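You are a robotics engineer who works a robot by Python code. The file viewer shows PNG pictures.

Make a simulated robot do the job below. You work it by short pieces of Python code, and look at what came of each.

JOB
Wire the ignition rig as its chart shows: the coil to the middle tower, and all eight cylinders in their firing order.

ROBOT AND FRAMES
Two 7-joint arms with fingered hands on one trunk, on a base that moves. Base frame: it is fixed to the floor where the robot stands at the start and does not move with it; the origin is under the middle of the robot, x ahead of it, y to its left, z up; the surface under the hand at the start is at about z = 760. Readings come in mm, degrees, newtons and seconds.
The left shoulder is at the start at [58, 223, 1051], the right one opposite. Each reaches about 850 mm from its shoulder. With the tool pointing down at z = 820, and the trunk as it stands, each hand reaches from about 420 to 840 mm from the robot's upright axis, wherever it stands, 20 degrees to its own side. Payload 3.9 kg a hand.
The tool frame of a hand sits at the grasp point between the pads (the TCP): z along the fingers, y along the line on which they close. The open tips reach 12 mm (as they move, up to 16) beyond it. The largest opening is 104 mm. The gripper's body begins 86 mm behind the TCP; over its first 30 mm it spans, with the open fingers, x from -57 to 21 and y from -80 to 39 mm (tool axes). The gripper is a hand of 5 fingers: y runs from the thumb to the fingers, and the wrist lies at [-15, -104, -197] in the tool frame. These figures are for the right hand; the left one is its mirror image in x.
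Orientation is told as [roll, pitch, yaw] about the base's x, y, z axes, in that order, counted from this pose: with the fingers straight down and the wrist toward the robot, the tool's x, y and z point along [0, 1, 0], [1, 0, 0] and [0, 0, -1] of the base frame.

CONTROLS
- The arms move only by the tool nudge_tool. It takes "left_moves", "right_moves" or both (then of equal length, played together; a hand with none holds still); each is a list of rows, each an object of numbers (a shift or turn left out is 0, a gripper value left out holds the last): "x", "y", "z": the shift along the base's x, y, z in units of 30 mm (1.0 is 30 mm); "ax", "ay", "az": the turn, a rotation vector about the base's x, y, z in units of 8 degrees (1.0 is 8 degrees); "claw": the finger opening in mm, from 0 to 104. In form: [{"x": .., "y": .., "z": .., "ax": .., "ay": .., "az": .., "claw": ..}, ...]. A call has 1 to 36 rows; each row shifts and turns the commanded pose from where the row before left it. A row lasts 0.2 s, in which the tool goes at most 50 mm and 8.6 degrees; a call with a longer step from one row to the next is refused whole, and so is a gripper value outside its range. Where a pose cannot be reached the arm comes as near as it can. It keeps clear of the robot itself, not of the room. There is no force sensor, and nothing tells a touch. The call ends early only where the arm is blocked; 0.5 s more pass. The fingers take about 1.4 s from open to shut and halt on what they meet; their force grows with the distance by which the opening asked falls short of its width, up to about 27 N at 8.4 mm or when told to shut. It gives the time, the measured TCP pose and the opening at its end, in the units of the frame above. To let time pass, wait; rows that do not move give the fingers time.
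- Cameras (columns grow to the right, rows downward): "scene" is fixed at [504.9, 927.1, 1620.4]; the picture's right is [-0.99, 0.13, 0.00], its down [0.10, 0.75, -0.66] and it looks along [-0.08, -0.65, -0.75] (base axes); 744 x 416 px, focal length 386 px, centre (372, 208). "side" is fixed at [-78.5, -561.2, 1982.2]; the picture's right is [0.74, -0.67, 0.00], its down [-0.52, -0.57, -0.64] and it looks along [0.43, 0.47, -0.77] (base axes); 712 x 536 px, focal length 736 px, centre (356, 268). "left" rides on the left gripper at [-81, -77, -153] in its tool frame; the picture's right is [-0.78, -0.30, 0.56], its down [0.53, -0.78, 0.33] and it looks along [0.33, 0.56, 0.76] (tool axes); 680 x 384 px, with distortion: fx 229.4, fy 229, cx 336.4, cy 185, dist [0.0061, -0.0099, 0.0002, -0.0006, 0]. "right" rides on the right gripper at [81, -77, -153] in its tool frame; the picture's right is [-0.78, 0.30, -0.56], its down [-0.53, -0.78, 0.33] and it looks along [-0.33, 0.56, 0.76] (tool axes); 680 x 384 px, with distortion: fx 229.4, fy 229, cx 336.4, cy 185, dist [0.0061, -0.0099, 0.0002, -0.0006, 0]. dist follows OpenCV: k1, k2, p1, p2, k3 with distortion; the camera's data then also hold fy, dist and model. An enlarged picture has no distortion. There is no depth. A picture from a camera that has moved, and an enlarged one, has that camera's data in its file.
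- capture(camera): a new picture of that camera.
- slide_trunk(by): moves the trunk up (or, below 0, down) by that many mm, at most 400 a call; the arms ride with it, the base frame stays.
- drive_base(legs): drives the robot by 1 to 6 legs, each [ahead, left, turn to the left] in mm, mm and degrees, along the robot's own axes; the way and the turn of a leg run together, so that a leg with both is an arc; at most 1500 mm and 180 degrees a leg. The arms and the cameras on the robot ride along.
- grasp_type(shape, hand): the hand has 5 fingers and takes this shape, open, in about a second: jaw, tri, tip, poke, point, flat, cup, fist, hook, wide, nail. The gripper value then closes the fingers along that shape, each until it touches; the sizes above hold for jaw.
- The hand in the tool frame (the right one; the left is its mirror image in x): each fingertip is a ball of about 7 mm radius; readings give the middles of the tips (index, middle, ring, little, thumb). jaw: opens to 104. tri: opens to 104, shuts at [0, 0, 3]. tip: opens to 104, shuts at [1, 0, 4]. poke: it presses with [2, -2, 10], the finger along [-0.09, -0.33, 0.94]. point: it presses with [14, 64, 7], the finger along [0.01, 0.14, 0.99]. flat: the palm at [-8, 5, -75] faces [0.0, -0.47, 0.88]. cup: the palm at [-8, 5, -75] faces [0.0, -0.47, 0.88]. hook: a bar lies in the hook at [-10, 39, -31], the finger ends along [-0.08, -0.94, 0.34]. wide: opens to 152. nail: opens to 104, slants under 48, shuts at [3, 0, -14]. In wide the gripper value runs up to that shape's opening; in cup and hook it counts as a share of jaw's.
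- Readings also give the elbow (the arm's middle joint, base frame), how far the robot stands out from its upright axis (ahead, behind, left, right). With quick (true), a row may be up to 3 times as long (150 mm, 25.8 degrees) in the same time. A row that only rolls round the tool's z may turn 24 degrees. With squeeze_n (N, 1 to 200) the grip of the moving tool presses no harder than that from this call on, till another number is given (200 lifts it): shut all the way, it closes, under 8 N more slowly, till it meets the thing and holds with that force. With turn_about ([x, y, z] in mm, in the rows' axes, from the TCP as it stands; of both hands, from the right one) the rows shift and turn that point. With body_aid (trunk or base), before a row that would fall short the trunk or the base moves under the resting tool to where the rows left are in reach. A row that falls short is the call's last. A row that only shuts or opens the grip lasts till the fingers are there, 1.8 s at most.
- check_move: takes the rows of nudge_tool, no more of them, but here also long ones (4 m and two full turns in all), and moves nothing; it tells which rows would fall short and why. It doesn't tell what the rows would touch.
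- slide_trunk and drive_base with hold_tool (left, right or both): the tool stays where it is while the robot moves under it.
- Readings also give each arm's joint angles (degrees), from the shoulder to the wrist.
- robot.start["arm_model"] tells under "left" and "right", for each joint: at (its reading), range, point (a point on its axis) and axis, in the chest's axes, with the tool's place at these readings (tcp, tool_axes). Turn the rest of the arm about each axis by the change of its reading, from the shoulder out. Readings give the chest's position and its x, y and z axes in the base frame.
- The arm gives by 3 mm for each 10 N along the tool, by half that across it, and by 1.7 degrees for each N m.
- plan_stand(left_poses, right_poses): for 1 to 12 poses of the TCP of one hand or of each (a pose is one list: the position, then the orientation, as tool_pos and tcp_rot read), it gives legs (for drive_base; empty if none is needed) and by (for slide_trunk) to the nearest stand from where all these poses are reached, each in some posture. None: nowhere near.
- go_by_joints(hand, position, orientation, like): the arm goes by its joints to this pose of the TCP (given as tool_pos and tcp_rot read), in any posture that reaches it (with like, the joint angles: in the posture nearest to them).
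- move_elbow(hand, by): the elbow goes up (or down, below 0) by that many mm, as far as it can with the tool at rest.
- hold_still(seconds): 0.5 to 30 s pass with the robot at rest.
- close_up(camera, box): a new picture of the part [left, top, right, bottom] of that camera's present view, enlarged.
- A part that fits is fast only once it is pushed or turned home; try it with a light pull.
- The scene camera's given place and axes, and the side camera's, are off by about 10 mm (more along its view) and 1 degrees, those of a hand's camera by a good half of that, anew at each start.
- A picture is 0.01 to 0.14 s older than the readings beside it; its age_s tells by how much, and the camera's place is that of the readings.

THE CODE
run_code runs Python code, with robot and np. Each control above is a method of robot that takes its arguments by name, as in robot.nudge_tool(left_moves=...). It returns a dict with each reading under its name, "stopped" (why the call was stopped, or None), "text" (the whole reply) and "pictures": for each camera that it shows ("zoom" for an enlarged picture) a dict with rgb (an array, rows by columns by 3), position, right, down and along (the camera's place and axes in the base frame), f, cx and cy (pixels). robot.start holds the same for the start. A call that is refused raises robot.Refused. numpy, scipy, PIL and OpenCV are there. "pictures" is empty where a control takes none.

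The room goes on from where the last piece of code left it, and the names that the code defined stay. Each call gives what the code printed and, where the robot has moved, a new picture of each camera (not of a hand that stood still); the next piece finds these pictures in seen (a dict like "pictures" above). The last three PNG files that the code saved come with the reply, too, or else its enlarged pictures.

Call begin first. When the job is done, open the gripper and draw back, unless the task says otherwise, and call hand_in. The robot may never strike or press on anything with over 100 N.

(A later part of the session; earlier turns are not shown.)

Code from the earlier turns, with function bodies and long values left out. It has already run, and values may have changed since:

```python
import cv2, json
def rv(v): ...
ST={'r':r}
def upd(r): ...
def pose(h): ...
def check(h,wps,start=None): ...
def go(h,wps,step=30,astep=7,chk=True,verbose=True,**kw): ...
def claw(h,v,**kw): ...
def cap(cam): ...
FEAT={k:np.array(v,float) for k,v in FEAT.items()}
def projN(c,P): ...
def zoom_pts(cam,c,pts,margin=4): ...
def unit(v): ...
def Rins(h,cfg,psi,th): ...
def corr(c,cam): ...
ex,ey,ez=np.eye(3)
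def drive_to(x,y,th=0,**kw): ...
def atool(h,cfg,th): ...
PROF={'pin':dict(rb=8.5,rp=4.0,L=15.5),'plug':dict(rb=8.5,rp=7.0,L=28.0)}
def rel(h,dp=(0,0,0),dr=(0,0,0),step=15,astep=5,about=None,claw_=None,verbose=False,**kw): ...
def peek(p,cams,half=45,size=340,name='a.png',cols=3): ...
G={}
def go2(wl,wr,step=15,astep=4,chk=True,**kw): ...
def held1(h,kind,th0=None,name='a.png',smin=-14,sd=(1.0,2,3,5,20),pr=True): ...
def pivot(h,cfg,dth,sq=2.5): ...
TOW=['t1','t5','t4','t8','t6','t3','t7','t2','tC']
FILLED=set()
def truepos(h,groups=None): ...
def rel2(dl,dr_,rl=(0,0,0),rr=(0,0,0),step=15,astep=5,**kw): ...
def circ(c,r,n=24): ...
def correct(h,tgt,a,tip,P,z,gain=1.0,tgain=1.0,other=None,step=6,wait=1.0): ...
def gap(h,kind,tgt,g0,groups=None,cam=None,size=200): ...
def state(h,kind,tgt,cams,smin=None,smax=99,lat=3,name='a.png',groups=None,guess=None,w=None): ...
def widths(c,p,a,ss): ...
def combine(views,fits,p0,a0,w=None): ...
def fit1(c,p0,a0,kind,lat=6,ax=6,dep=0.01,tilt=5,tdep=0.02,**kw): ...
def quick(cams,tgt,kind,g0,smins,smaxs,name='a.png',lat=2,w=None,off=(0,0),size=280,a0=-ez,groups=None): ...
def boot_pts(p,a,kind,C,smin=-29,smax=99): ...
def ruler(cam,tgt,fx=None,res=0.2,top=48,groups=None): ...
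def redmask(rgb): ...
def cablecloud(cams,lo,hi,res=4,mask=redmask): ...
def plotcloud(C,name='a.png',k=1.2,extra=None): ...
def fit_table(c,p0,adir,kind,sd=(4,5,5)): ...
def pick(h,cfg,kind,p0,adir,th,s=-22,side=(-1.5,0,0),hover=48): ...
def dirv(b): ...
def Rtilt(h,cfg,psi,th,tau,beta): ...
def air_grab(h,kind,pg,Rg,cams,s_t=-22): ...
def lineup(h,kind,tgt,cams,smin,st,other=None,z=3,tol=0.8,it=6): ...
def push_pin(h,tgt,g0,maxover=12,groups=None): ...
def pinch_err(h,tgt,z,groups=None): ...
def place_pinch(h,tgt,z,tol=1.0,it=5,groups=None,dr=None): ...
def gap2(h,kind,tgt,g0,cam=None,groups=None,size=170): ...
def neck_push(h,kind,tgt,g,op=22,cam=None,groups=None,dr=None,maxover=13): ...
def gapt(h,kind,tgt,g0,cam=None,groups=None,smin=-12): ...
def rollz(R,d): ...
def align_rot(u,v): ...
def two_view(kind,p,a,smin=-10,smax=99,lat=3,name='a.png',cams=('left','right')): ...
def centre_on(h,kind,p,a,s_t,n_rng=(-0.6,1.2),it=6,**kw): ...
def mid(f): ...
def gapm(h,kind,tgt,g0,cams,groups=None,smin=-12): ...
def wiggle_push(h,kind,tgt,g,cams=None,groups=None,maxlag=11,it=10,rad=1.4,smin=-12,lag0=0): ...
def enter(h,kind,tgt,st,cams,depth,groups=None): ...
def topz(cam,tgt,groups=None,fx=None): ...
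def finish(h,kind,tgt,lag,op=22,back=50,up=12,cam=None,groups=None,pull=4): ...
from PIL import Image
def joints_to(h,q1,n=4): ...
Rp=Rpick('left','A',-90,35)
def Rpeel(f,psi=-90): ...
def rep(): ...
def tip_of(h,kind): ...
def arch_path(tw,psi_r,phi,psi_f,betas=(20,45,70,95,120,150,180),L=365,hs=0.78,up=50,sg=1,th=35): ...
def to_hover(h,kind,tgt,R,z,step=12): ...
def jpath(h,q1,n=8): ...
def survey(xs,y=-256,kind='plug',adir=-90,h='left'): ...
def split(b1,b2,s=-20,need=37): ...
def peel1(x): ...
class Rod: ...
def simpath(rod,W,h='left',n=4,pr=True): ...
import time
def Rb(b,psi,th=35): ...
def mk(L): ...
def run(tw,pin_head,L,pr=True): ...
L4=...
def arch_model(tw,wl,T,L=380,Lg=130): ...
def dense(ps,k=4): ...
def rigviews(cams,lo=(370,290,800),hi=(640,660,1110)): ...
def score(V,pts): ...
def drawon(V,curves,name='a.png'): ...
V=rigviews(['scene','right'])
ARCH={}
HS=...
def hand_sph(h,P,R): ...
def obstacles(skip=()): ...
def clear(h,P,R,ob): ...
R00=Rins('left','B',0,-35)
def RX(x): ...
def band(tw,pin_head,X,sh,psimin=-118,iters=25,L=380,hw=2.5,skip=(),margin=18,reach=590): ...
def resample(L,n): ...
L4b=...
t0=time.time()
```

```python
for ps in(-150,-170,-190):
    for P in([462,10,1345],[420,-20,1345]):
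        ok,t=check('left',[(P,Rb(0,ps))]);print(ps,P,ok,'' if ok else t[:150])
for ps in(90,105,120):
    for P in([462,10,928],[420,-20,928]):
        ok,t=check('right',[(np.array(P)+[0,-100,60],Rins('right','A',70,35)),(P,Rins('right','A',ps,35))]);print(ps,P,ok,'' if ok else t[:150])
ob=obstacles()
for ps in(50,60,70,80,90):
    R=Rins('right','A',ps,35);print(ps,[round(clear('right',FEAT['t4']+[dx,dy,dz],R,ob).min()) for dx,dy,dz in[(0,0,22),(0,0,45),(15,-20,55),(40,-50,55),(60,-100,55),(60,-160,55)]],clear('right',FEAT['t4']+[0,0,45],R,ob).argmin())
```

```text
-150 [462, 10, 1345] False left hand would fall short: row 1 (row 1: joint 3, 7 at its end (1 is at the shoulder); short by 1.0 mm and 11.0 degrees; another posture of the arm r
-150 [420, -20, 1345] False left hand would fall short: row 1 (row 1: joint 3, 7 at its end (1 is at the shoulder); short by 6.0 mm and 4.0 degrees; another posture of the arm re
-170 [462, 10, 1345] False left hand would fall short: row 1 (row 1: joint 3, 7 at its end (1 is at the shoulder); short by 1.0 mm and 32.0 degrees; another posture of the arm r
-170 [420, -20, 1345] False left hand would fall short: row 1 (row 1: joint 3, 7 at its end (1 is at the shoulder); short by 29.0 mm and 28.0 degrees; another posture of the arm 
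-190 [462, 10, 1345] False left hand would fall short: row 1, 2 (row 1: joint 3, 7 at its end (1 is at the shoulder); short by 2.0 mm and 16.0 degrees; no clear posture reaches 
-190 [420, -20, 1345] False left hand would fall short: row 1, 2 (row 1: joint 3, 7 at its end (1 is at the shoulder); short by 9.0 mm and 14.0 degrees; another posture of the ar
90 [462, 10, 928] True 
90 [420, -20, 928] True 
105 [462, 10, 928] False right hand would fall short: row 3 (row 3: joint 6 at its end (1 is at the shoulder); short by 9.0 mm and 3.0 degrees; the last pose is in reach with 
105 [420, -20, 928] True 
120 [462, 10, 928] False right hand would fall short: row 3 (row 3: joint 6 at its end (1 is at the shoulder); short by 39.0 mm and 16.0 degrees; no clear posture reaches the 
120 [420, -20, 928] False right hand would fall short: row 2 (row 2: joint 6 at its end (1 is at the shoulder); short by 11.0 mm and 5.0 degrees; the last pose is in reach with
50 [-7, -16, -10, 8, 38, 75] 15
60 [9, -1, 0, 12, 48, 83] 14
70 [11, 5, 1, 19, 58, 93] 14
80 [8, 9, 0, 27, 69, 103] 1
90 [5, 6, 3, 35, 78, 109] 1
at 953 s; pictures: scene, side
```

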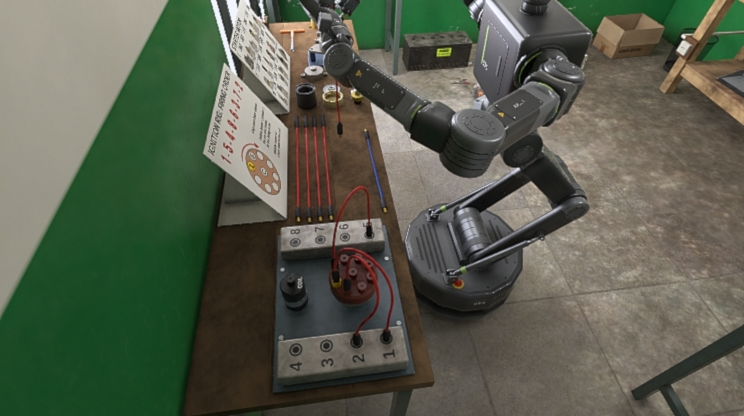

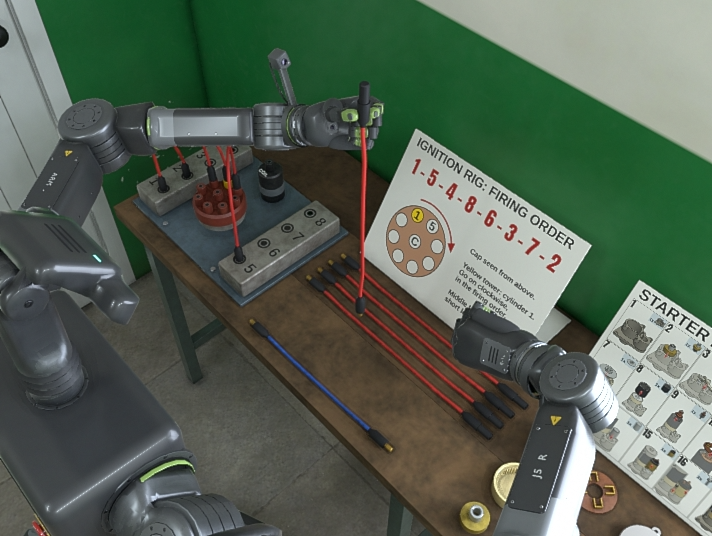

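```python
x=462
go('left',[([x,150,1320],Rpeel(90,-90)),([x,212,1260],Rpeel(90,-88))],step=10,astep=3)
upd(robot.hold_still(seconds=8))
go('left',[([x,212,1222],Rpeel(90,-88)),([x,190,1205],Rpeel(90,-88)),([x,140,1172],Rpeel(90,-88))],step=6,astep=3)
go('left',[([x,50,1105],Rpeel(90,-88)),([x,-50,1025],Rpeel(90,-88))],step=14,astep=3)
drive_to(-55,-190,hold_tool='left');rep()
```

```text
left at [ 462.4  211.6 1262.6] [-125.1   -0.4    1.7] err [ 0.4 -0.4  2.6] [-0.1 -0.4 -0.3] q [65.9, 71.2, -59.5, 109.6, 61.0, 22.6, 137.8] elb [100.7, 524.9, 1099.6]
left at [ 461.1  141.2 1170.4] [-125.1    0.     2. ] err [-0.9  1.2 -1.6] [-0.1 -0.   0. ] q [51.7, 60.0, -57.9, 111.5, 71.2, 25.1, 111.6] elb [126.1, 491.7, 1038.9]
left at [ 461.2  -50.7 1023. ] [-125.     0.3    2.2] err [-0.8 -0.7 -2. ] [-0.   0.3  0.2] q [42.3, 26.8, -66.5, 94.0, 69.3, 31.3, 86.5] elb [178.9, 350.4, 922.5]
base [-51.8, -195.1, -0.4] L [461.2, -51.2, 1023.8] R [441.2, -442.7, 1132.0] out [554.0, 385.0, 547.0, 587.0] t 982.0
t 982.0 base [-51.8, -195.1, -0.4] chest [-67.1, -194.0, 1152.4] [-267.0, 125.0]
  left [461.2, -51.2, 1023.8] [-125.1, 0.3, 2.2] op 13.1 q [46.6, 53.0, -71.9, 94.8, 57.6, 44.7, 116.6] elb [129.0, 277.3, 998.5]
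  right [441.2, -442.7, 1132.0] [-54.9, -0.3, 124.9] op 24.8 q [132.3, 66.3, -122.3, 92.6, -18.6, 61.9, 43.6] elb [90.3, -711.3, 1230.9]
at 982 s; pictures: scene, right, left, side
```

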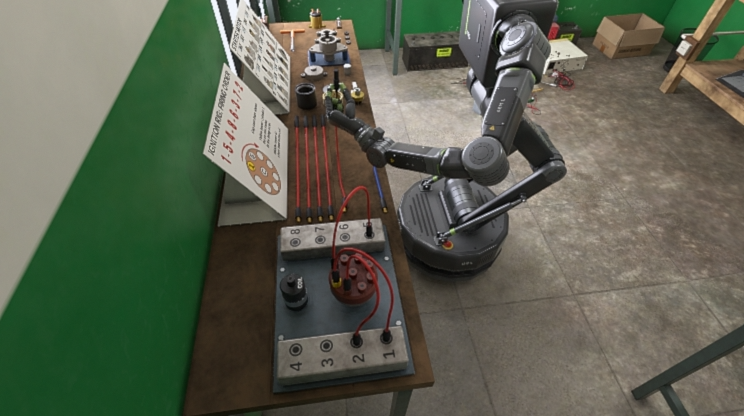

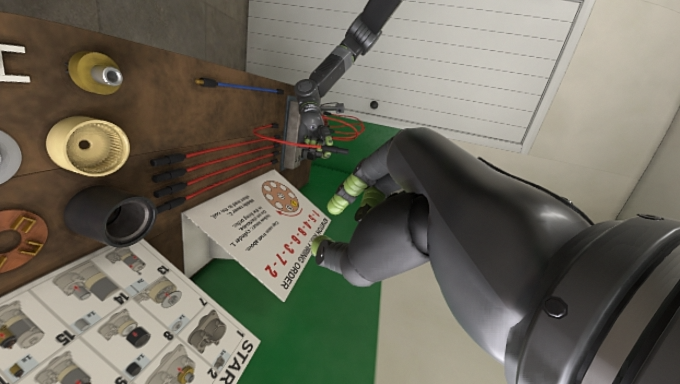

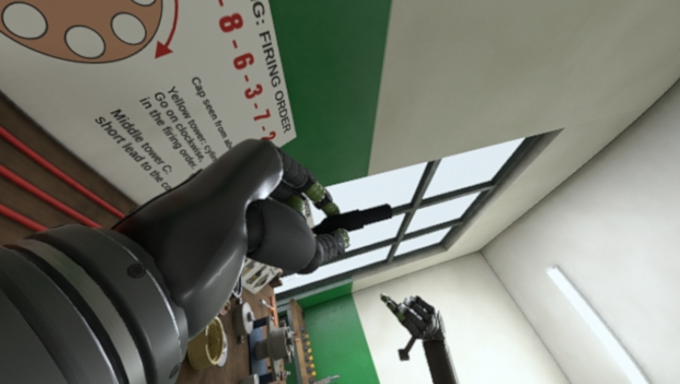

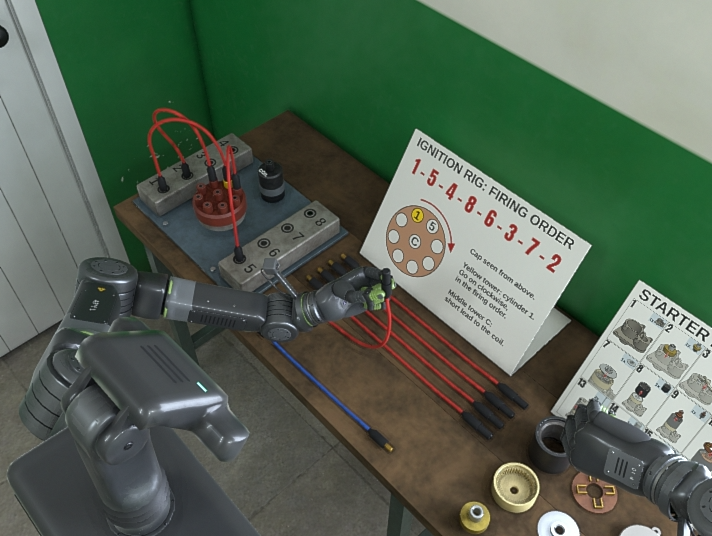

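```python
x=464
go('left',[([x,-130,965],Rpeel(65)),([x,-195,895],Rpeel(35)),([x,-232,830],Rpeel(5)),([x,-240,790],Rpeel(0))],step=15,astep=5)
dz=772.5-pose('left')[0][2];rel('left',[0,0,dz],step=4);print(pose('left')[0])
claw('left',22);rel('left',[0,0,60],step=12);upd(robot.hold_still(seconds=0.5))
B=survey([464,513],y=-262)
go('left',[([470,-150,1060],Rp)],step=30);rep()
```

```text
left at [ 461.7 -241.6  791. ] [-34.8  -0.2  -0.1] err [-2.3 -1.6  1. ] [ 0.2 -0.2 -0.1] q [54.9, 25.9, -76.1, 94.3, 26.3, -46.3, 89.5] elb [214.7, 151.9, 966.0]
[ 463.6 -241.4  771.6]
[ 463.6 -265.8  768.5] [  -0.2 -100.     0.2] n=[(80, 101)] rms=0.14 x=[0.3 0.  3.8 0.1 0.1]
[ 511.8 -255.4  768.5] [  -0.3 -100.    -0. ] n=[(82, 101)] rms=0.09 x=[ 1.2 -0.  -6.6  0.2 -0. ]
left at [ 468.5 -149.5 1059.6] [-34.8   0.3  -0.1] err [-1.5  0.5 -0.4] [ 0.2  0.3 -0.1] q [82.5, 41.2, -64.1, 109.3, 64.8, -67.3, 79.0] elb [232.7, 230.3, 1109.5]
t 994.4 base [-51.8, -195.1, -0.4] chest [-65.2, -193.9, 1150.4] [-267.0, 125.0]
  left [468.5, -149.5, 1059.6] [-34.8, 0.3, -0.1] op 20.4 q [82.5, 41.2, -64.1, 109.3, 64.8, -67.3, 79.0] elb [232.7, 230.3, 1109.5]
  right [441.5, -445.3, 1130.9] [-54.9, -0.4, 124.9] op 24.8 q [132.4, 66.3, -122.3, 92.6, -18.6, 61.9, 43.8] elb [90.2, -713.0, 1233.5]
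at 994 s; pictures: scene, left, side, a.png
```

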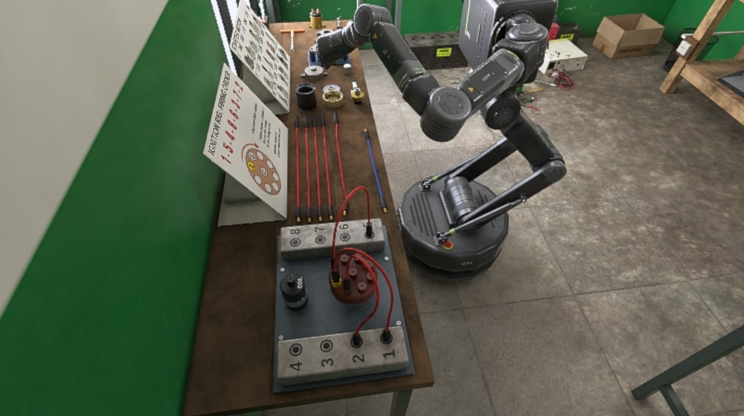

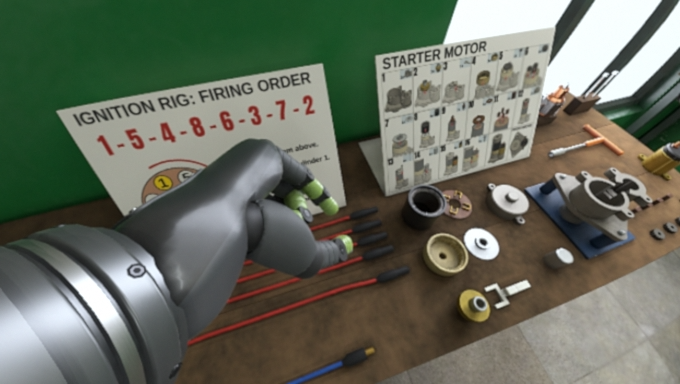

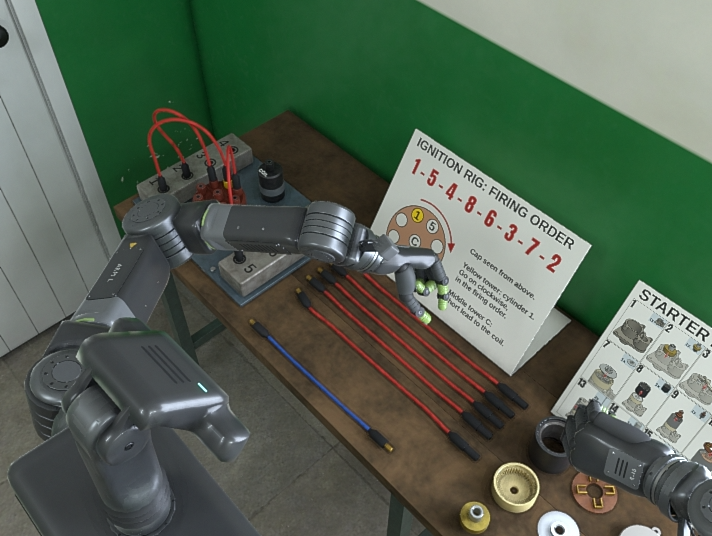

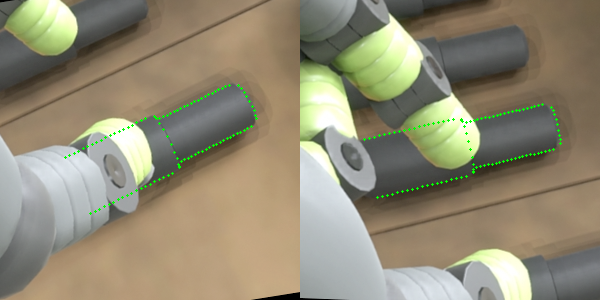

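```python
qt=[90,41,-75,105,-120,60,-90]
jpath('left',qt,6)
joints_to('left',qt,6);rep()
```

```text
0.0 [ 82.  41. -64. 109.  65. -67.  79.] [ 468. -149. 1059.] elb [ 233.  228. 1109.] wr [ 364.  -24. 1213.] cam [ 392. -129. 1231.]
0.17 [ 84.  41. -66. 109.  34. -46.  51.] [ 544. -143. 1140.] elb [ 234.  228. 1114.] wr [ 367.  -26. 1212.] cam [ 363. -134. 1198.]
0.33 [ 85.  41. -68. 108.   3. -25.  23.] [ 553. -155. 1235.] elb [ 235.  227. 1119.] wr [ 370.  -27. 1211.] cam [ 392. -111. 1144.]
0.5 [ 86.  41. -70. 107. -28.  -4.  -6.] [ 504. -195. 1284.] elb [ 235.  227. 1124.] wr [ 373.  -29. 1210.] cam [ 456.  -69. 1151.]
0.67 [ 88.  41. -71. 106. -58.  18. -34.] [ 448. -238. 1246.] elb [ 236.  227. 1129.] wr [ 376.  -30. 1209.] cam [ 482.  -54. 1220.]
0.83 [ 89.  41. -73. 106. -89.  39. -62.] [ 448. -233. 1144.] elb [ 237.  226. 1134.] wr [ 379.  -30. 1208.] cam [ 453.  -88. 1265.]
1.0 [  90.   41.  -75.  105. -120.   60.  -90.] [ 509. -147. 1064.] elb [ 237.  226. 1139.] wr [ 383.  -31. 1207.] cam [ 424. -129. 1232.]
0.17 [545.5, -142.9, 1140.3] [1.0, -43.3, -30.4] [95.8, 43.8, -82.3, 108.4, 31.0, -40.2, 63.6] [223.8, 238.5, 1167.3] 996.0
0.33 [552.9, -156.6, 1239.9] [81.3, -35.7, -94.9] [88.2, 41.7, -70.8, 107.9, 1.0, -24.9, 27.0] [231.9, 229.7, 1132.0] 997.5
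0.5 [503.6, -196.4, 1283.3] [124.2, 12.0, -106.0] [86.3, 41.1, -70.1, 107.5, -29.9, -4.3, -3.3] [234.6, 230.1, 1129.8] 998.9
0.67 [446.9, -238.8, 1250.3] [-174.1, 52.8, -69.5] [88.9, 41.4, -72.6, 106.6, -57.7, 17.1, -33.8] [234.3, 230.0, 1140.3] 1000.3
0.83 [447.2, -234.4, 1148.6] [-84.8, 36.3, -3.9] [92.3, 41.7, -77.0, 106.1, -87.7, 36.5, -61.4] [232.9, 231.4, 1148.6] 1001.7
1.0 [508.6, -145.5, 1064.2] [-37.6, -1.8, 7.8] [89.6, 41.2, -74.4, 105.1, -119.8, 60.3, -90.7] [235.8, 231.0, 1139.3] 1003.2
t 1003.2 base [-51.8, -195.1, -0.4] chest [-66.6, -195.1, 1150.3] [-267.0, 125.0]
  left [508.6, -145.5, 1064.2] [-37.6, -1.8, 7.8] op 20.4 q [89.6, 41.2, -74.4, 105.1, -119.8, 60.3, -90.7] elb [235.8, 231.0, 1139.3]
  right [440.1, -443.9, 1131.6] [-54.9, -0.4, 125.0] op 24.8 q [132.4, 66.4, -122.3, 92.7, -18.6, 61.9, 43.7] elb [85.4, -713.6, 1235.7]
at 1003 s; pictures: scene, left, side
```

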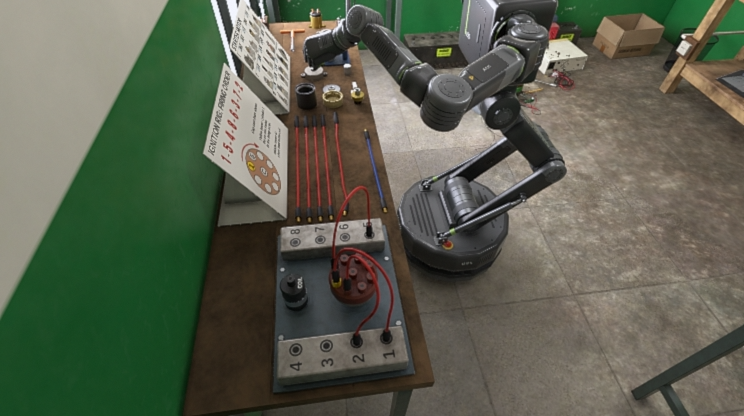

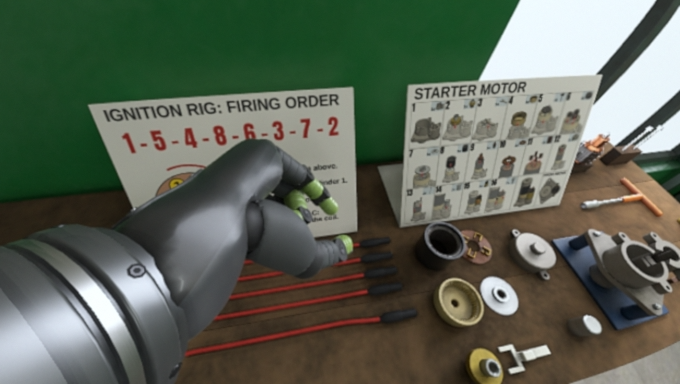

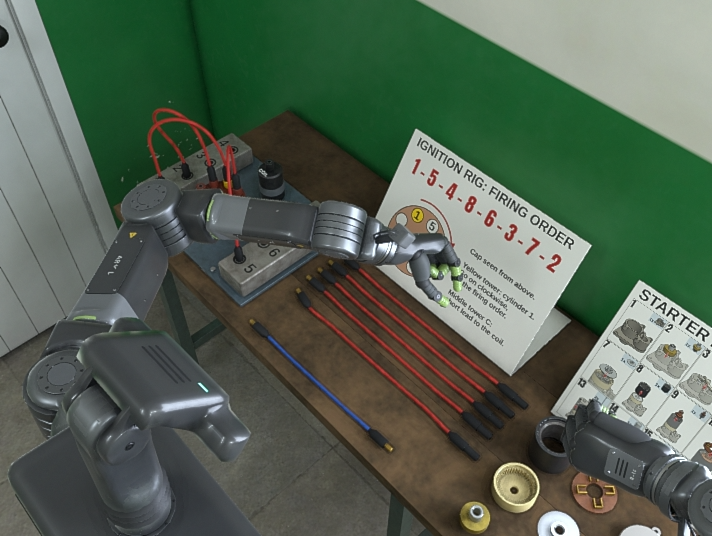

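```python
def sup_path(tw,wl,psis,betas=(0,20,45,70,95,120,150,180),L=366,up=40,lift=0):
    T=FEAT[tw]+[0,0,41];d=(FEAT[wl]-FEAT[tw])*[1,1,0];u=unit(d);hs=np.linalg.norm(d)/(2*L/np.pi);W=[]
    for b,ps in zip(betas,psis):
        br=np.radians(max(b,0.01));R=Rb(-b,ps);a=R@atool('left','A',35)
        W.append((T+u*hs*L/br*(1-np.cos(br))+ez*(L/br*np.sin(br)+up*(b/180)**2)+18.5*a,R))
    return W
for psis in([-90,-80,-65,-55,-45,-42,-40,-40],[-70,-60,-50,-42,-40,-40,-40,-40]):
    W4=sup_path('t4','w4',psis,up=25)+[(FEAT['w4']+[0,0,22],Rins('left','A',-40,35))]
    rod=Rod(FEAT['t4']+[0,0,41],-70);o=simpath(rod,W4);print('clear',[round(clear('left',P,R,obstacles()).min()) for P,R in W4])
    off=np.array([-51.8+10,-195.1-420,0])
    seq=[([464,-243,900],Rp),([464,-243,772],Rp),([464,-190,900],Rpeel(35)),([464,-130,970],Rpeel(65)),([464,-50,1030],Rpeel(90,-90)),([464,-130,1200],Rpeel(90,-90)),([420,-130,1340],Rpeel(90,-90))]+[(P+off,R) for P,R in W4]
    print(check('left',seq)[1][:420])
```

```text
[ 526.  472. 1287.] hinge 1.3 M [ 1.1 -3.4  0.1] T -3 F [ 13.  26. 120.] mid [ 454.  446. 1095.] wr [ 361.  598. 1205.]
[ 570.  533. 1255.] hinge 1.0 M [ 0.2 -0.5 -0.6] T 17 F [29. 38. 65.] mid [ 466.  458. 1094.] wr [ 358.  602. 1240.]
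[ 603.  584. 1202.] hinge -0.4 M [-0.4  1.3 -1.1] T 31 F [41. 48. 32.] mid [ 480.  466. 1091.] wr [ 390.  621. 1257.]
[ 624.  620. 1136.] hinge -0.5 M [-0.5  2.4 -1.4] T 38 F [50. 57.  4.] mid [ 499.  470. 1088.] wr [ 434.  646. 1251.]
[ 633.  636. 1064.] hinge -0.6 M [-0.6  3.4 -1.5] T 41 F [ 54.  59. -24.] mid [ 513.  481. 1080.] wr [ 482.  696. 1217.]
[628. 630. 982.] hinge -0.7 M [-0.7  4.1 -1.5] T 41 F [ 54.  57. -56.] mid [ 528.  493. 1068.] wr [ 529.  749. 1143.]
[608. 601. 917.] hinge -0.7 M [-0.7  4.3 -1.5] T 42 F [ 49.  47. -86.] mid [ 541.  504. 1054.] wr [ 557.  779. 1043.]
[608. 601. 837.] hinge -1.1 M [-1.1  1.3 -1.5] T 41 F [ 45.  42. -86.] mid [ 561.  527. 1009.] wr [557. 779. 962.]
clear [102, 143, 129, 110, 95, 89, 86, 61, 37]
every row is in reach
left fingertips at the last pose, as now bent (base frame): [[557.0, -31.0, 835.0], [543.0, 9.0, 871.0], [547.0, 10.0, 889.0], [549.0, 11.0, 902.0], [580.0, -2.0, 835.0]]
[ 525.  474. 1287.] hinge 0.7 M [ 0.7 -3.9 -0.5] T 14 F [ 13.  24. 129.] mid [ 457.  427. 1097.] wr [ 327.  536. 1205.]
[ 568.  535. 1255.] hinge 0.6 M [ 0.1 -1.3 -1. ] T 27 F [31. 40. 74.] mid [ 474.  441. 1097.] wr [ 345.  548. 1240.]
[ 601.  587. 1202.] hinge -0.3 M [-0.3  0.7 -1.3] T 34 F [42. 51. 36.] mid [ 492.  451. 1095.] wr [ 385.  575. 1257.]
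[ 623.  621. 1136.] hinge -0.4 M [-0.4  2.3 -1.4] T 37 F [49. 58.  5.] mid [ 505.  465. 1089.] wr [ 432.  630. 1251.]
[ 633.  636. 1064.] hinge -0.5 M [-0.5  3.4 -1.4] T 39 F [ 53.  60. -24.] mid [ 515.  479. 1080.] wr [ 480.  691. 1217.]
[628. 630. 982.] hinge -0.7 M [-0.7  4.1 -1.5] T 41 F [ 54.  57. -56.] mid [ 528.  493. 1068.] wr [ 529.  749. 1143.]
[608. 601. 917.] hinge -0.7 M [-0.7  4.3 -1.5] T 42 F [ 49.  47. -86.] mid [ 541.  504. 1054.] wr [ 557.  779. 1043.]
[608. 601. 837.] hinge -1.1 M [-1.1  1.3 -1.5] T 41 F [ 45.  42. -86.] mid [ 561.  527. 1009.] wr [557. 779. 962.]
clear [127, 150, 127, 108, 95, 89, 86, 61, 37]
every row is in reach
left fingertips at the last pose, as now bent (base frame): [[557.0, -31.0, 835.0], [543.0, 9.0, 871.0], [547.0, 10.0, 889.0], [549.0, 11.0, 902.0], [580.0, -2.0, 835.0]]
at 1003 s; pictures: scene, side
```

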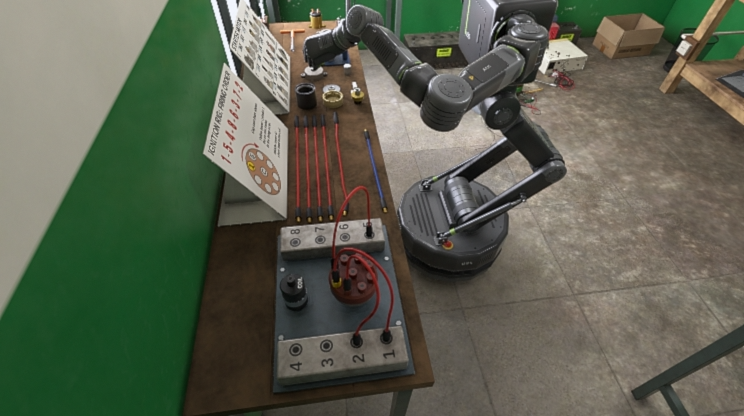

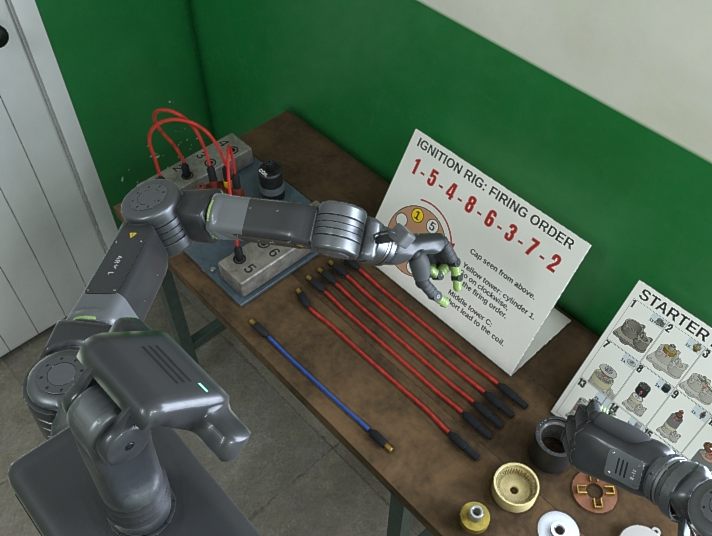

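```python
pick('left','A','plug',[463.6,-265.8],-90,35,side=(-0.5,0,0))
ft=np.array(ST['r']['left_fingertips']);gapf=np.linalg.norm(ft[0]-ft[4]);print('tips',gapf,ST['r']['left_joint angles'],ST['r']['left_elbow'])
def peel2(x,yp=185,ps=-90):
    W=[([x,50,1110],Rpeel(90,ps)),([x,yp-50,1180],Rpeel(90,ps)),([x,yp-8,1225],Rpeel(90,ps)),([x,yp,1260],Rpeel(90,ps)),([x,yp-10,1345],Rpeel(90,ps))]
    print(check('left',W)[1][:20])
    go('left',W[:2],step=15,astep=5);go('left',W[2:4],step=6,astep=3);go('left',W[4:],step=10,astep=3)
if 22<gapf<30:
    x=464;go('left',[([x,-230,830],Rpeel(5)),([x,-195,900],Rpeel(35)),([x,-130,970],Rpeel(65)),([x,-50,1030],Rpeel(90,-90))],step=15,astep=5)
    drive_to(-50,30,hold_tool='left');rep()
    peel2(464,178)
    held1('left','plug',sd=(2,3,3,4,8),name='b.png')
```

```text
boot [ 462.4 -266.5  768.5] [   0.1 -100.     0.2] n=[(84, 101)] rms=0.10 x=[ 1.2  0.   0.7 -0.1  0.1]
 z err 2.8
 z err 2.6
 z err -0.1
closed 17.0
  t 1013.9 op 17.1 n=[(76, 81)] rms=0.10 left in tool: shoulder [-17.8  -1.9  14.6] th 33.6 ay -1.9 grip s -21.0 axis pt [-0.3 -1.2  3. ]
tips 26.91820945011016 [63.4, 27.1, -85.7, 96.1, -153.0, 45.3, -81.0] [235.3, 156.3, 1001.8]
left at [ 465.1  -51.8 1031.4] [-125.2   -0.2    0. ] err [ 1.1 -1.8  1.4] [-0.2 -0.2 -0. ] q [45.3, 51.8, -67.6, 92.9, -129.1, -43.5, -56.4] elb [126.6, 273.5, 993.3]
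base [-52.2, 32.7, -0.6] L [464.7, -53.2, 1030.3] R [443.0, -221.5, 1131.3] out [561.0, 385.0, 391.0, 588.0] t 1024.7
t 1024.7 base [-52.2, 32.7, -0.6] chest [-63.9, 28.7, 1152.0] [-267.0, 124.0]
  left [464.7, -53.2, 1030.3] [-125.2, -0.2, 0.0] op 17.9 q [41.8, 19.6, -62.5, 88.2, -120.5, -27.2, -86.6] elb [182.0, 345.2, 910.4]
  right [443.0, -221.5, 1131.3] [-54.9, -0.4, 125.0] op 24.8 q [132.3, 66.3, -122.4, 92.6, -18.6, 61.8, 43.6] elb [89.1, -483.5, 1238.5]
every row is in reac
left at [ 464.3  127.8 1181.5] [-125.2   -0.1    0. ] err [ 0.3 -0.2  1.5] [-0.2 -0.1 -0. ] q [49.6, 50.0, -51.0, 109.8, -110.5, -16.6, -71.2] elb [145.1, 492.3, 1008.1]
left at [ 463.   180.8 1260. ] [-124.9   -0.2    0. ] err [-1.   2.8  0. ] [ 0.1 -0.2  0. ] q [61.0, 59.8, -52.1, 110.8, -111.7, -13.5, -56.4] elb [136.6, 526.4, 1067.1]
left at [ 464.3  166.  1343.9] [-124.8    0.4   -0.1] err [ 0.3 -2.  -1.1] [ 0.2  0.4 -0.1] q [62.6, 49.7, -34.6, 110.0, -104.8, 7.9, -62.7] elb [176.6, 490.5, 1051.7]
  t 1035.4 op 17.8 n=[(75, 81)] rms=0.12 left in tool: shoulder [-19.    0.1  20.8] th 31.4 ay -2.4 grip s -25.2 axis pt [2.5 1.2 7.7]
at 1036 s; pictures: scene, right, left, side, a.png, b.png
```

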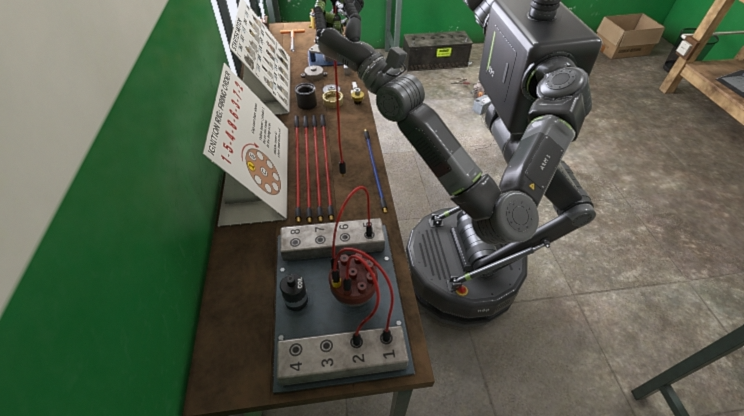

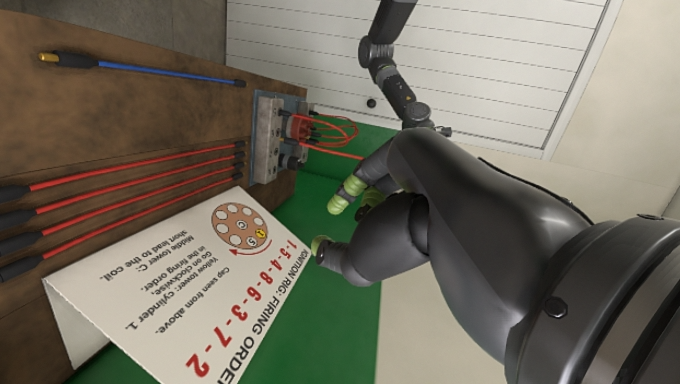

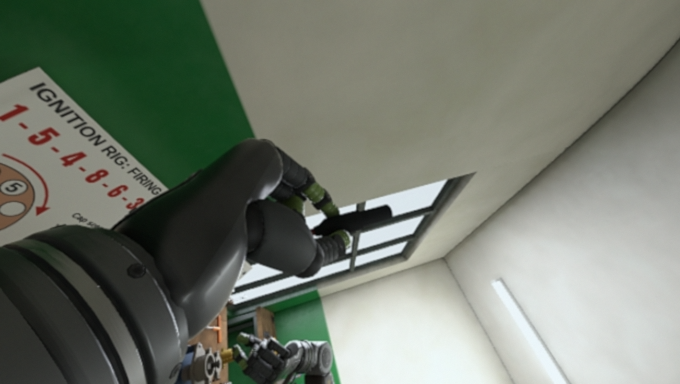

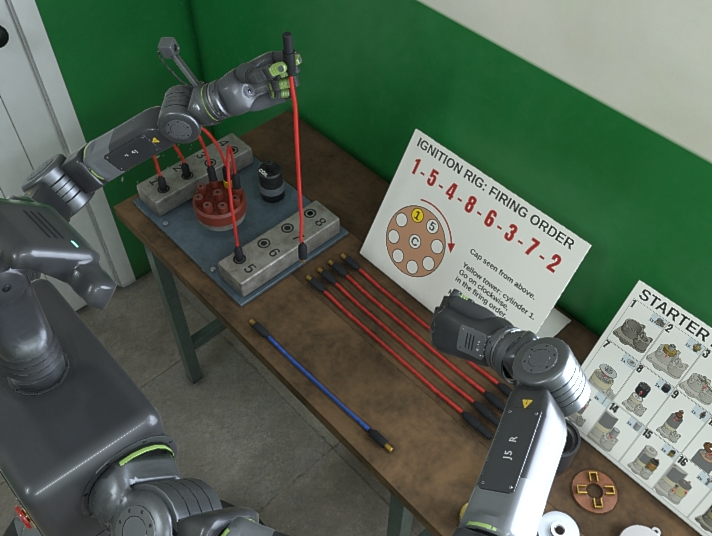

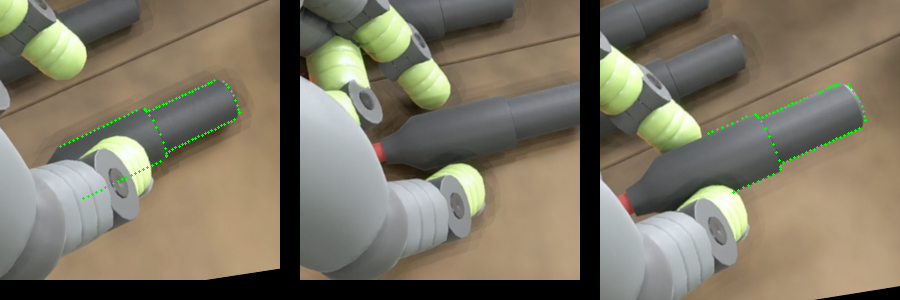

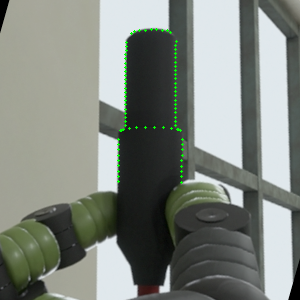

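```python
G['left']=(np.array([-17.8,-0.5,15.]),atool('left','A',34))
ob=obstacles()
def clr_tab(h,tgt,pss,offs,op=0):
    for ps in pss:
        R=Rins(h,'A',ps,35);o=[]
        for d in offs: c=clear(h,FEAT[tgt]+d,R,ob);o.append((round(c.min()),int(c.argmin())))
        print(ps,o)
clr_tab('right','t4',(-45,-35,-25,-15,-5,5,15),[(0,0,22),(0,0,48),(-20,5,55),(-40,10,55),(-70,15,55),(-100,15,55),(-130,0,55)])
```

```text
-45 [(-2, 5), (-1, 5), (8, 3), (25, 3), (45, 0), (52, 0), (70, 0)]
-35 [(-1, 0), (2, 0), (18, 3), (35, 2), (45, 0), (53, 0), (71, 0)]
-25 [(0, 0), (3, 0), (21, 0), (40, 0), (45, 0), (54, 0), (73, 0)]
-15 [(1, 0), (4, 0), (24, 0), (42, 0), (46, 0), (56, 0), (74, 0)]
-5 [(4, 0), (6, 0), (26, 0), (45, 0), (46, 0), (57, 0), (76, 0)]
5 [(6, 0), (8, 0), (29, 0), (45, 1), (47, 0), (59, 0), (79, 0)]
15 [(-8, 16), (0, 16), (19, 13), (34, 13), (48, 0), (59, 1), (81, 0)]
at 1036 s; pictures: none, as the robot has not moved
```

```python
def pre_grab(psi,drop=439,wait=10,via=(0,-60,90)):
    Rg=Rins('right','A',psi,35);hd=np.array([np.cos(np.radians(psi)),np.sin(np.radians(psi)),0]);pg=pose('left')[0]-[0,0,drop]
    go('right',[(pg+via-110*hd,Rg),(pg+[0,0,24]-65*hd,Rg)],step=25);claw('right',30);upd(robot.hold_still(seconds=wait))
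    return pg,Rg
go('left',[(pose('left')[0],Rb(0,-80))],astep=2)
pg,Rg=pre_grab(3)
peek(pg,['right','scene','side'],half=60,name='c.png')
air_grab('right','pin',pg,Rg,['scene','side']);rep()
```

```text
left at [ 464.5  166.1 1344. ] [-125.1    0.    10. ] err [0.2 0.1 0.1] [-0.1 -0.  -0. ] q [51.9, 34.6, -16.5, 116.1, -134.8, 26.3, -50.8] elb [194.2, 433.5, 985.1]
right at [399.8 163.3 930.1] [-55.2   0.1  93. ] err [0.2 0.6 1.1] [-0.1 -0.2  0. ] q [108.6, 3.3, -122.3, 113.2, 11.4, -50.1, 46.3] elb [292.0, -197.0, 1229.2]
boot [468.3 164.2 904.8] axis% [   0.2   -0.1 -100. ] miss [(-0.0, -0.0), (-0.0, 0.0)] ang [0.0, 0.0] ['n=[(70, 70)] rms=0.26', 'n=[(68, 68)] rms=0.10']
  air [  0.9   0.5 -23.3] n=[(66, 66)] rms=0.11
  air [  0.7   0.4 -23.2] n=[(66, 66)] rms=0.11
20 19.1; 16.5 16.8; 0 12.3; 
  t 1062.7 op 12.3 n=[(57, 58)] rms=0.10 right in tool: shoulder [17.9 -5.  20. ] th 39.6 ay -3.8 grip s -24.6 axis pt [-1.  -3.4  4.4]
t 1062.7 base [-52.2, 32.5, -0.6] chest [-64.7, 31.7, 1155.8] [-267.0, 124.0]
  left [465.8, 168.0, 1343.8] [-125.4, -0.1, 10.3] op 18.0 q [51.3, 34.4, -16.7, 116.3, -136.5, 25.8, -50.0] elb [193.5, 428.3, 985.9]
  right [465.1, 164.0, 930.8] [-55.0, 0.3, 93.1] op 12.3 q [101.9, 7.1, -117.5, 100.8, 14.7, -39.1, 33.5] elb [295.7, -219.1, 1194.6]
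at 1063 s; pictures: scene, right, left, side, c.png, b.png, a.png
```

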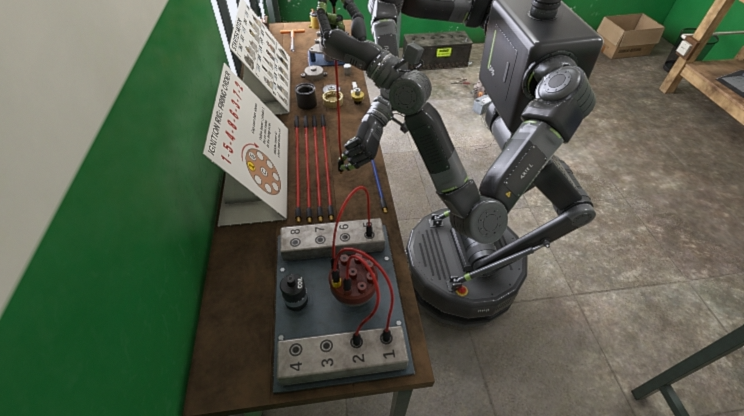

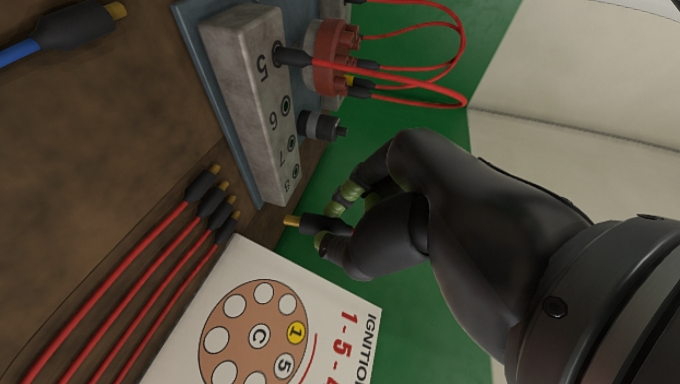

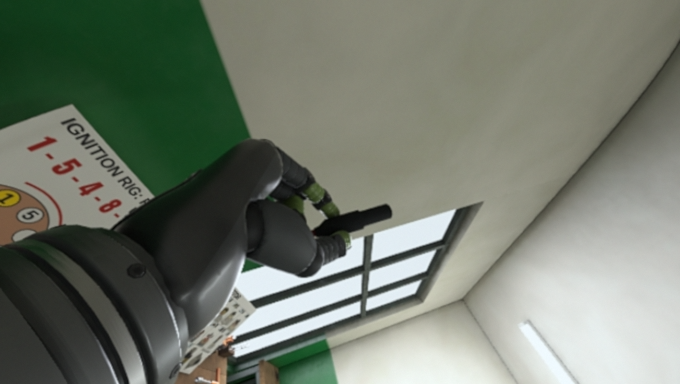

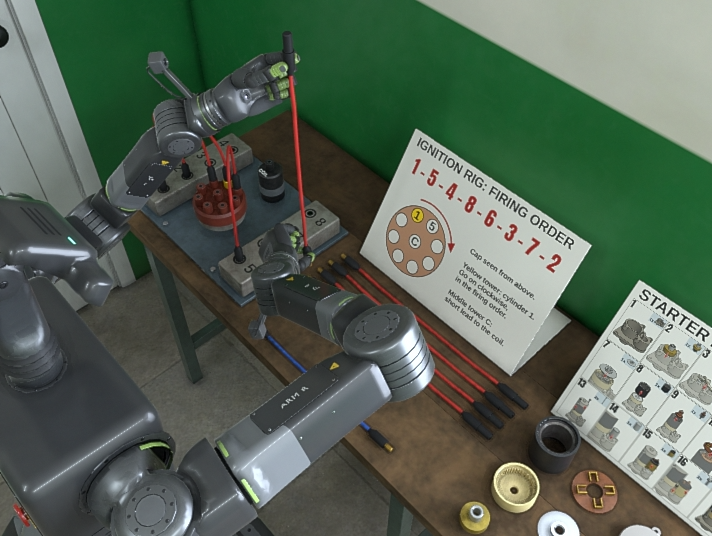

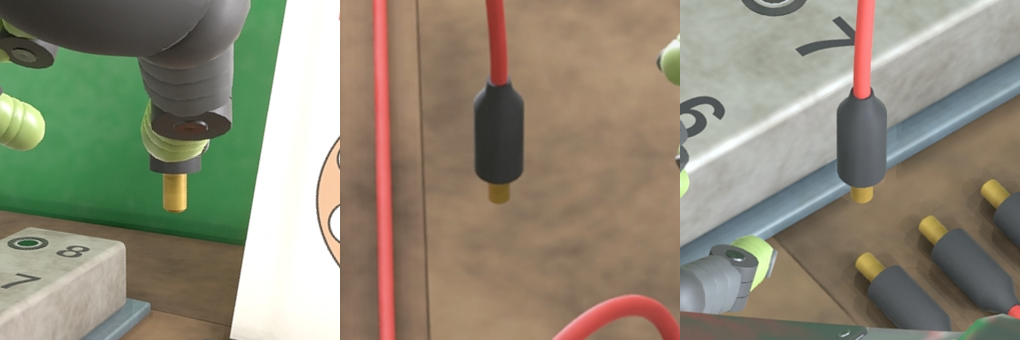

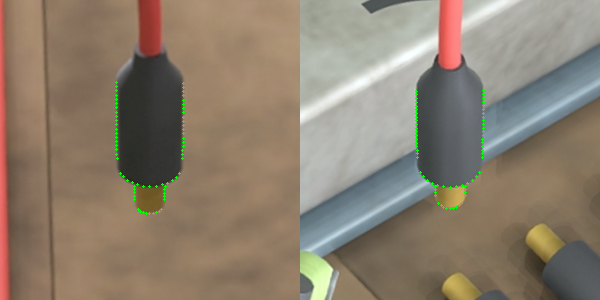

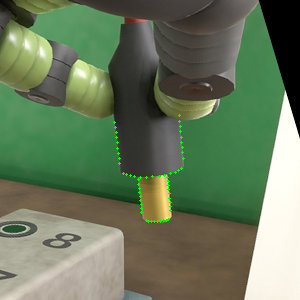

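```python
def carry_to(xh,yh,base,slack=6):
    if slack: rel('left',[0,0,-slack],step=4)
    b=np.array(ST['r']['robot x, y, heading'][:2]);P=pose('right')[0]
    drive_to(b[0]+xh-P[0],b[1]);b=np.array(ST['r']['robot x, y, heading'][:2]);P=pose('right')[0]
    drive_to(b[0]+xh-P[0],b[1]+yh-P[1]);drive_to(*base,hold_tool='both');rep()
carry_to(372,428,(-60,340))
```

```text
base [-144.1, 33.2, -0.3] L [372.6, 167.5, 1337.1] R [372.9, 164.3, 928.8] out [552.0, 383.0, 479.0, 308.0] t 1066.5
base [-146.3, 289.6, -0.4] L [372.0, 427.5, 1337.2] R [372.0, 424.3, 929.7] out [551.0, 383.0, 479.0, 309.0] t 1069.2
base [-59.1, 342.9, -0.5] L [370.5, 427.0, 1337.9] R [373.1, 425.3, 929.1] out [466.0, 382.0, 416.0, 364.0] t 1072.2
t 1072.2 base [-59.1, 342.9, -0.5] chest [-72.3, 341.2, 1158.9] [-273.0, 118.0]
  left [370.5, 427.0, 1337.9] [-125.4, -0.1, 10.2] op 19.0 q [44.7, 23.1, -13.8, 135.1, -152.2, 43.2, -43.4] elb [186.9, 687.0, 945.2]
  right [373.1, 425.3, 929.1] [-54.9, 0.2, 93.1] op 12.9 q [100.5, 15.3, -117.8, 122.2, 8.6, -53.6, 35.8] elb [284.8, 43.5, 1189.0]
at 1072 s; pictures: scene, right, left, side
```

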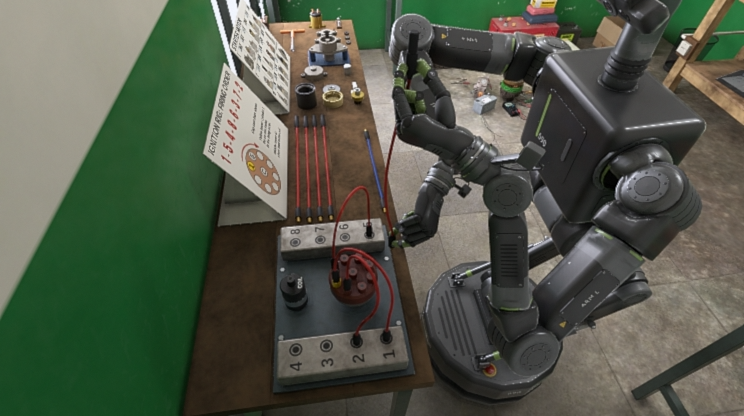

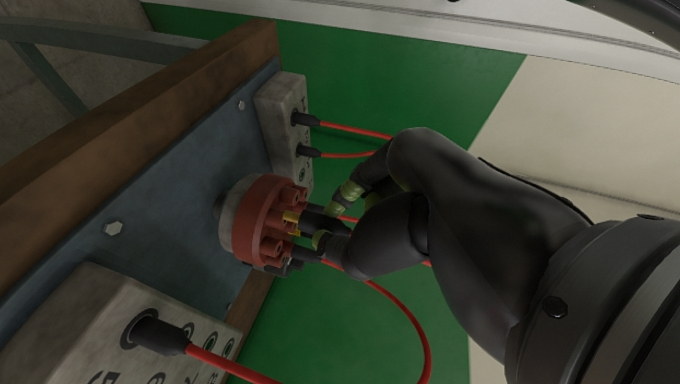

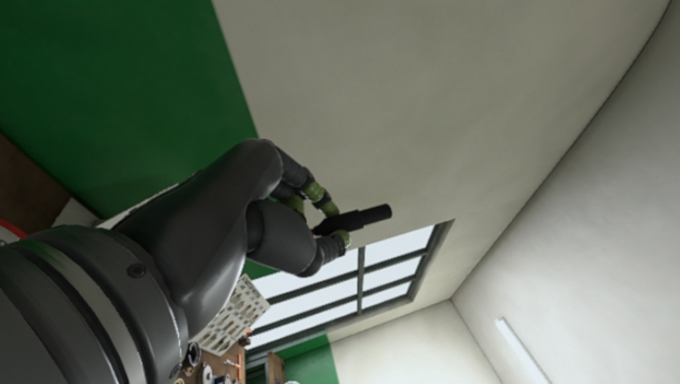

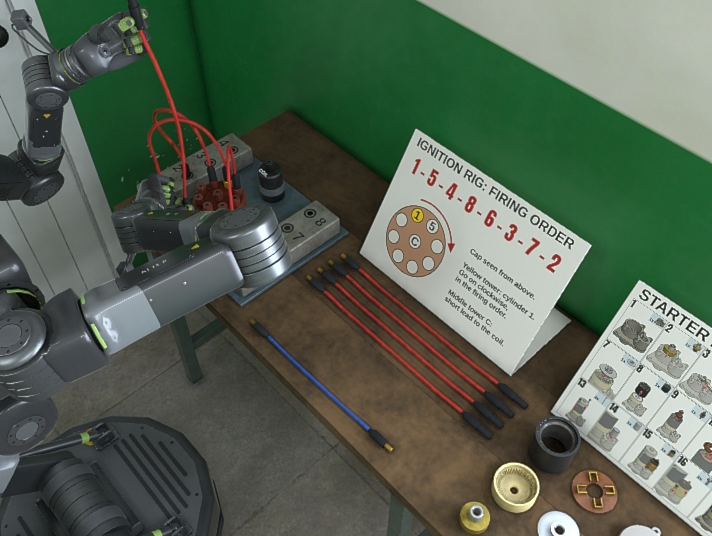

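```python
def approach(tgt,offL,z=13,mid=None):
    P,R=pose('right');pt,at=G['right'];dr=np.degrees(np.cross(R@at,-ez));R1=rv(dr)@R
    P1=FEAT[tgt]+[0,0,z]-R1@(pt+PROF['pin']['L']*at);PL=pose('left')[0];dz=PL[2]-P[2]-(offL[0]**2+offL[1]**2)/(2*380)*1.15
    PL1=P1+[offL[0],offL[1],dz];wl=[];wr=[]
    for m in (mid or [])+[(0,0,0)]: wl.append((PL1+m,None));wr.append((P1+m,R1))
    go2(wl,wr,step=10);upd(robot.hold_still(seconds=1))
approach('t4',(-15,35),mid=[(-30,3,6)])
peek(FEAT['t4']+[0,0,20],['right','scene','side'],half=50,name='b.png')
st=state('right','pin','t4',['right','scene'],smin=[-14,-8])
```

```text
left [468.3, 459.6, 1331.0] [-125.4, -0.2, 10.2] op 19.0 q [51.2, 30.0, -17.7, 114.9, -139.1, 26.1, -51.8] elb [196.7, 720.9, 973.0]
right [482.8, 424.4, 924.6] [-50.3, -3.6, 92.8] op 12.9 q [101.5, 16.9, -117.2, 100.9, 15.1, -28.7, 32.7] elb [280.3, 38.0, 1186.1]
boot [485.4 424.1 898.1] axis% [ -9.6   3.8 -99.5] miss [(-0.0, 0.0), (-0.0, -0.0)] ang [-0.0, -0.0] ['n=[(59, 60)] rms=0.22', 'n=[(29, 38)] rms=0.15']
  tip-hole [-3.18, 2.74, 13.37] shoulder-hole [-1.7, 2.2, 28.3] tilt [-5.5, 2.2] | th 34.2 ay -1.2 s -23.6 axpt [-1.7 -2.1  5.9] op 12.9 holes [12, 99]
at 1076 s; pictures: scene, right, left, side, b.png, a.png
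```

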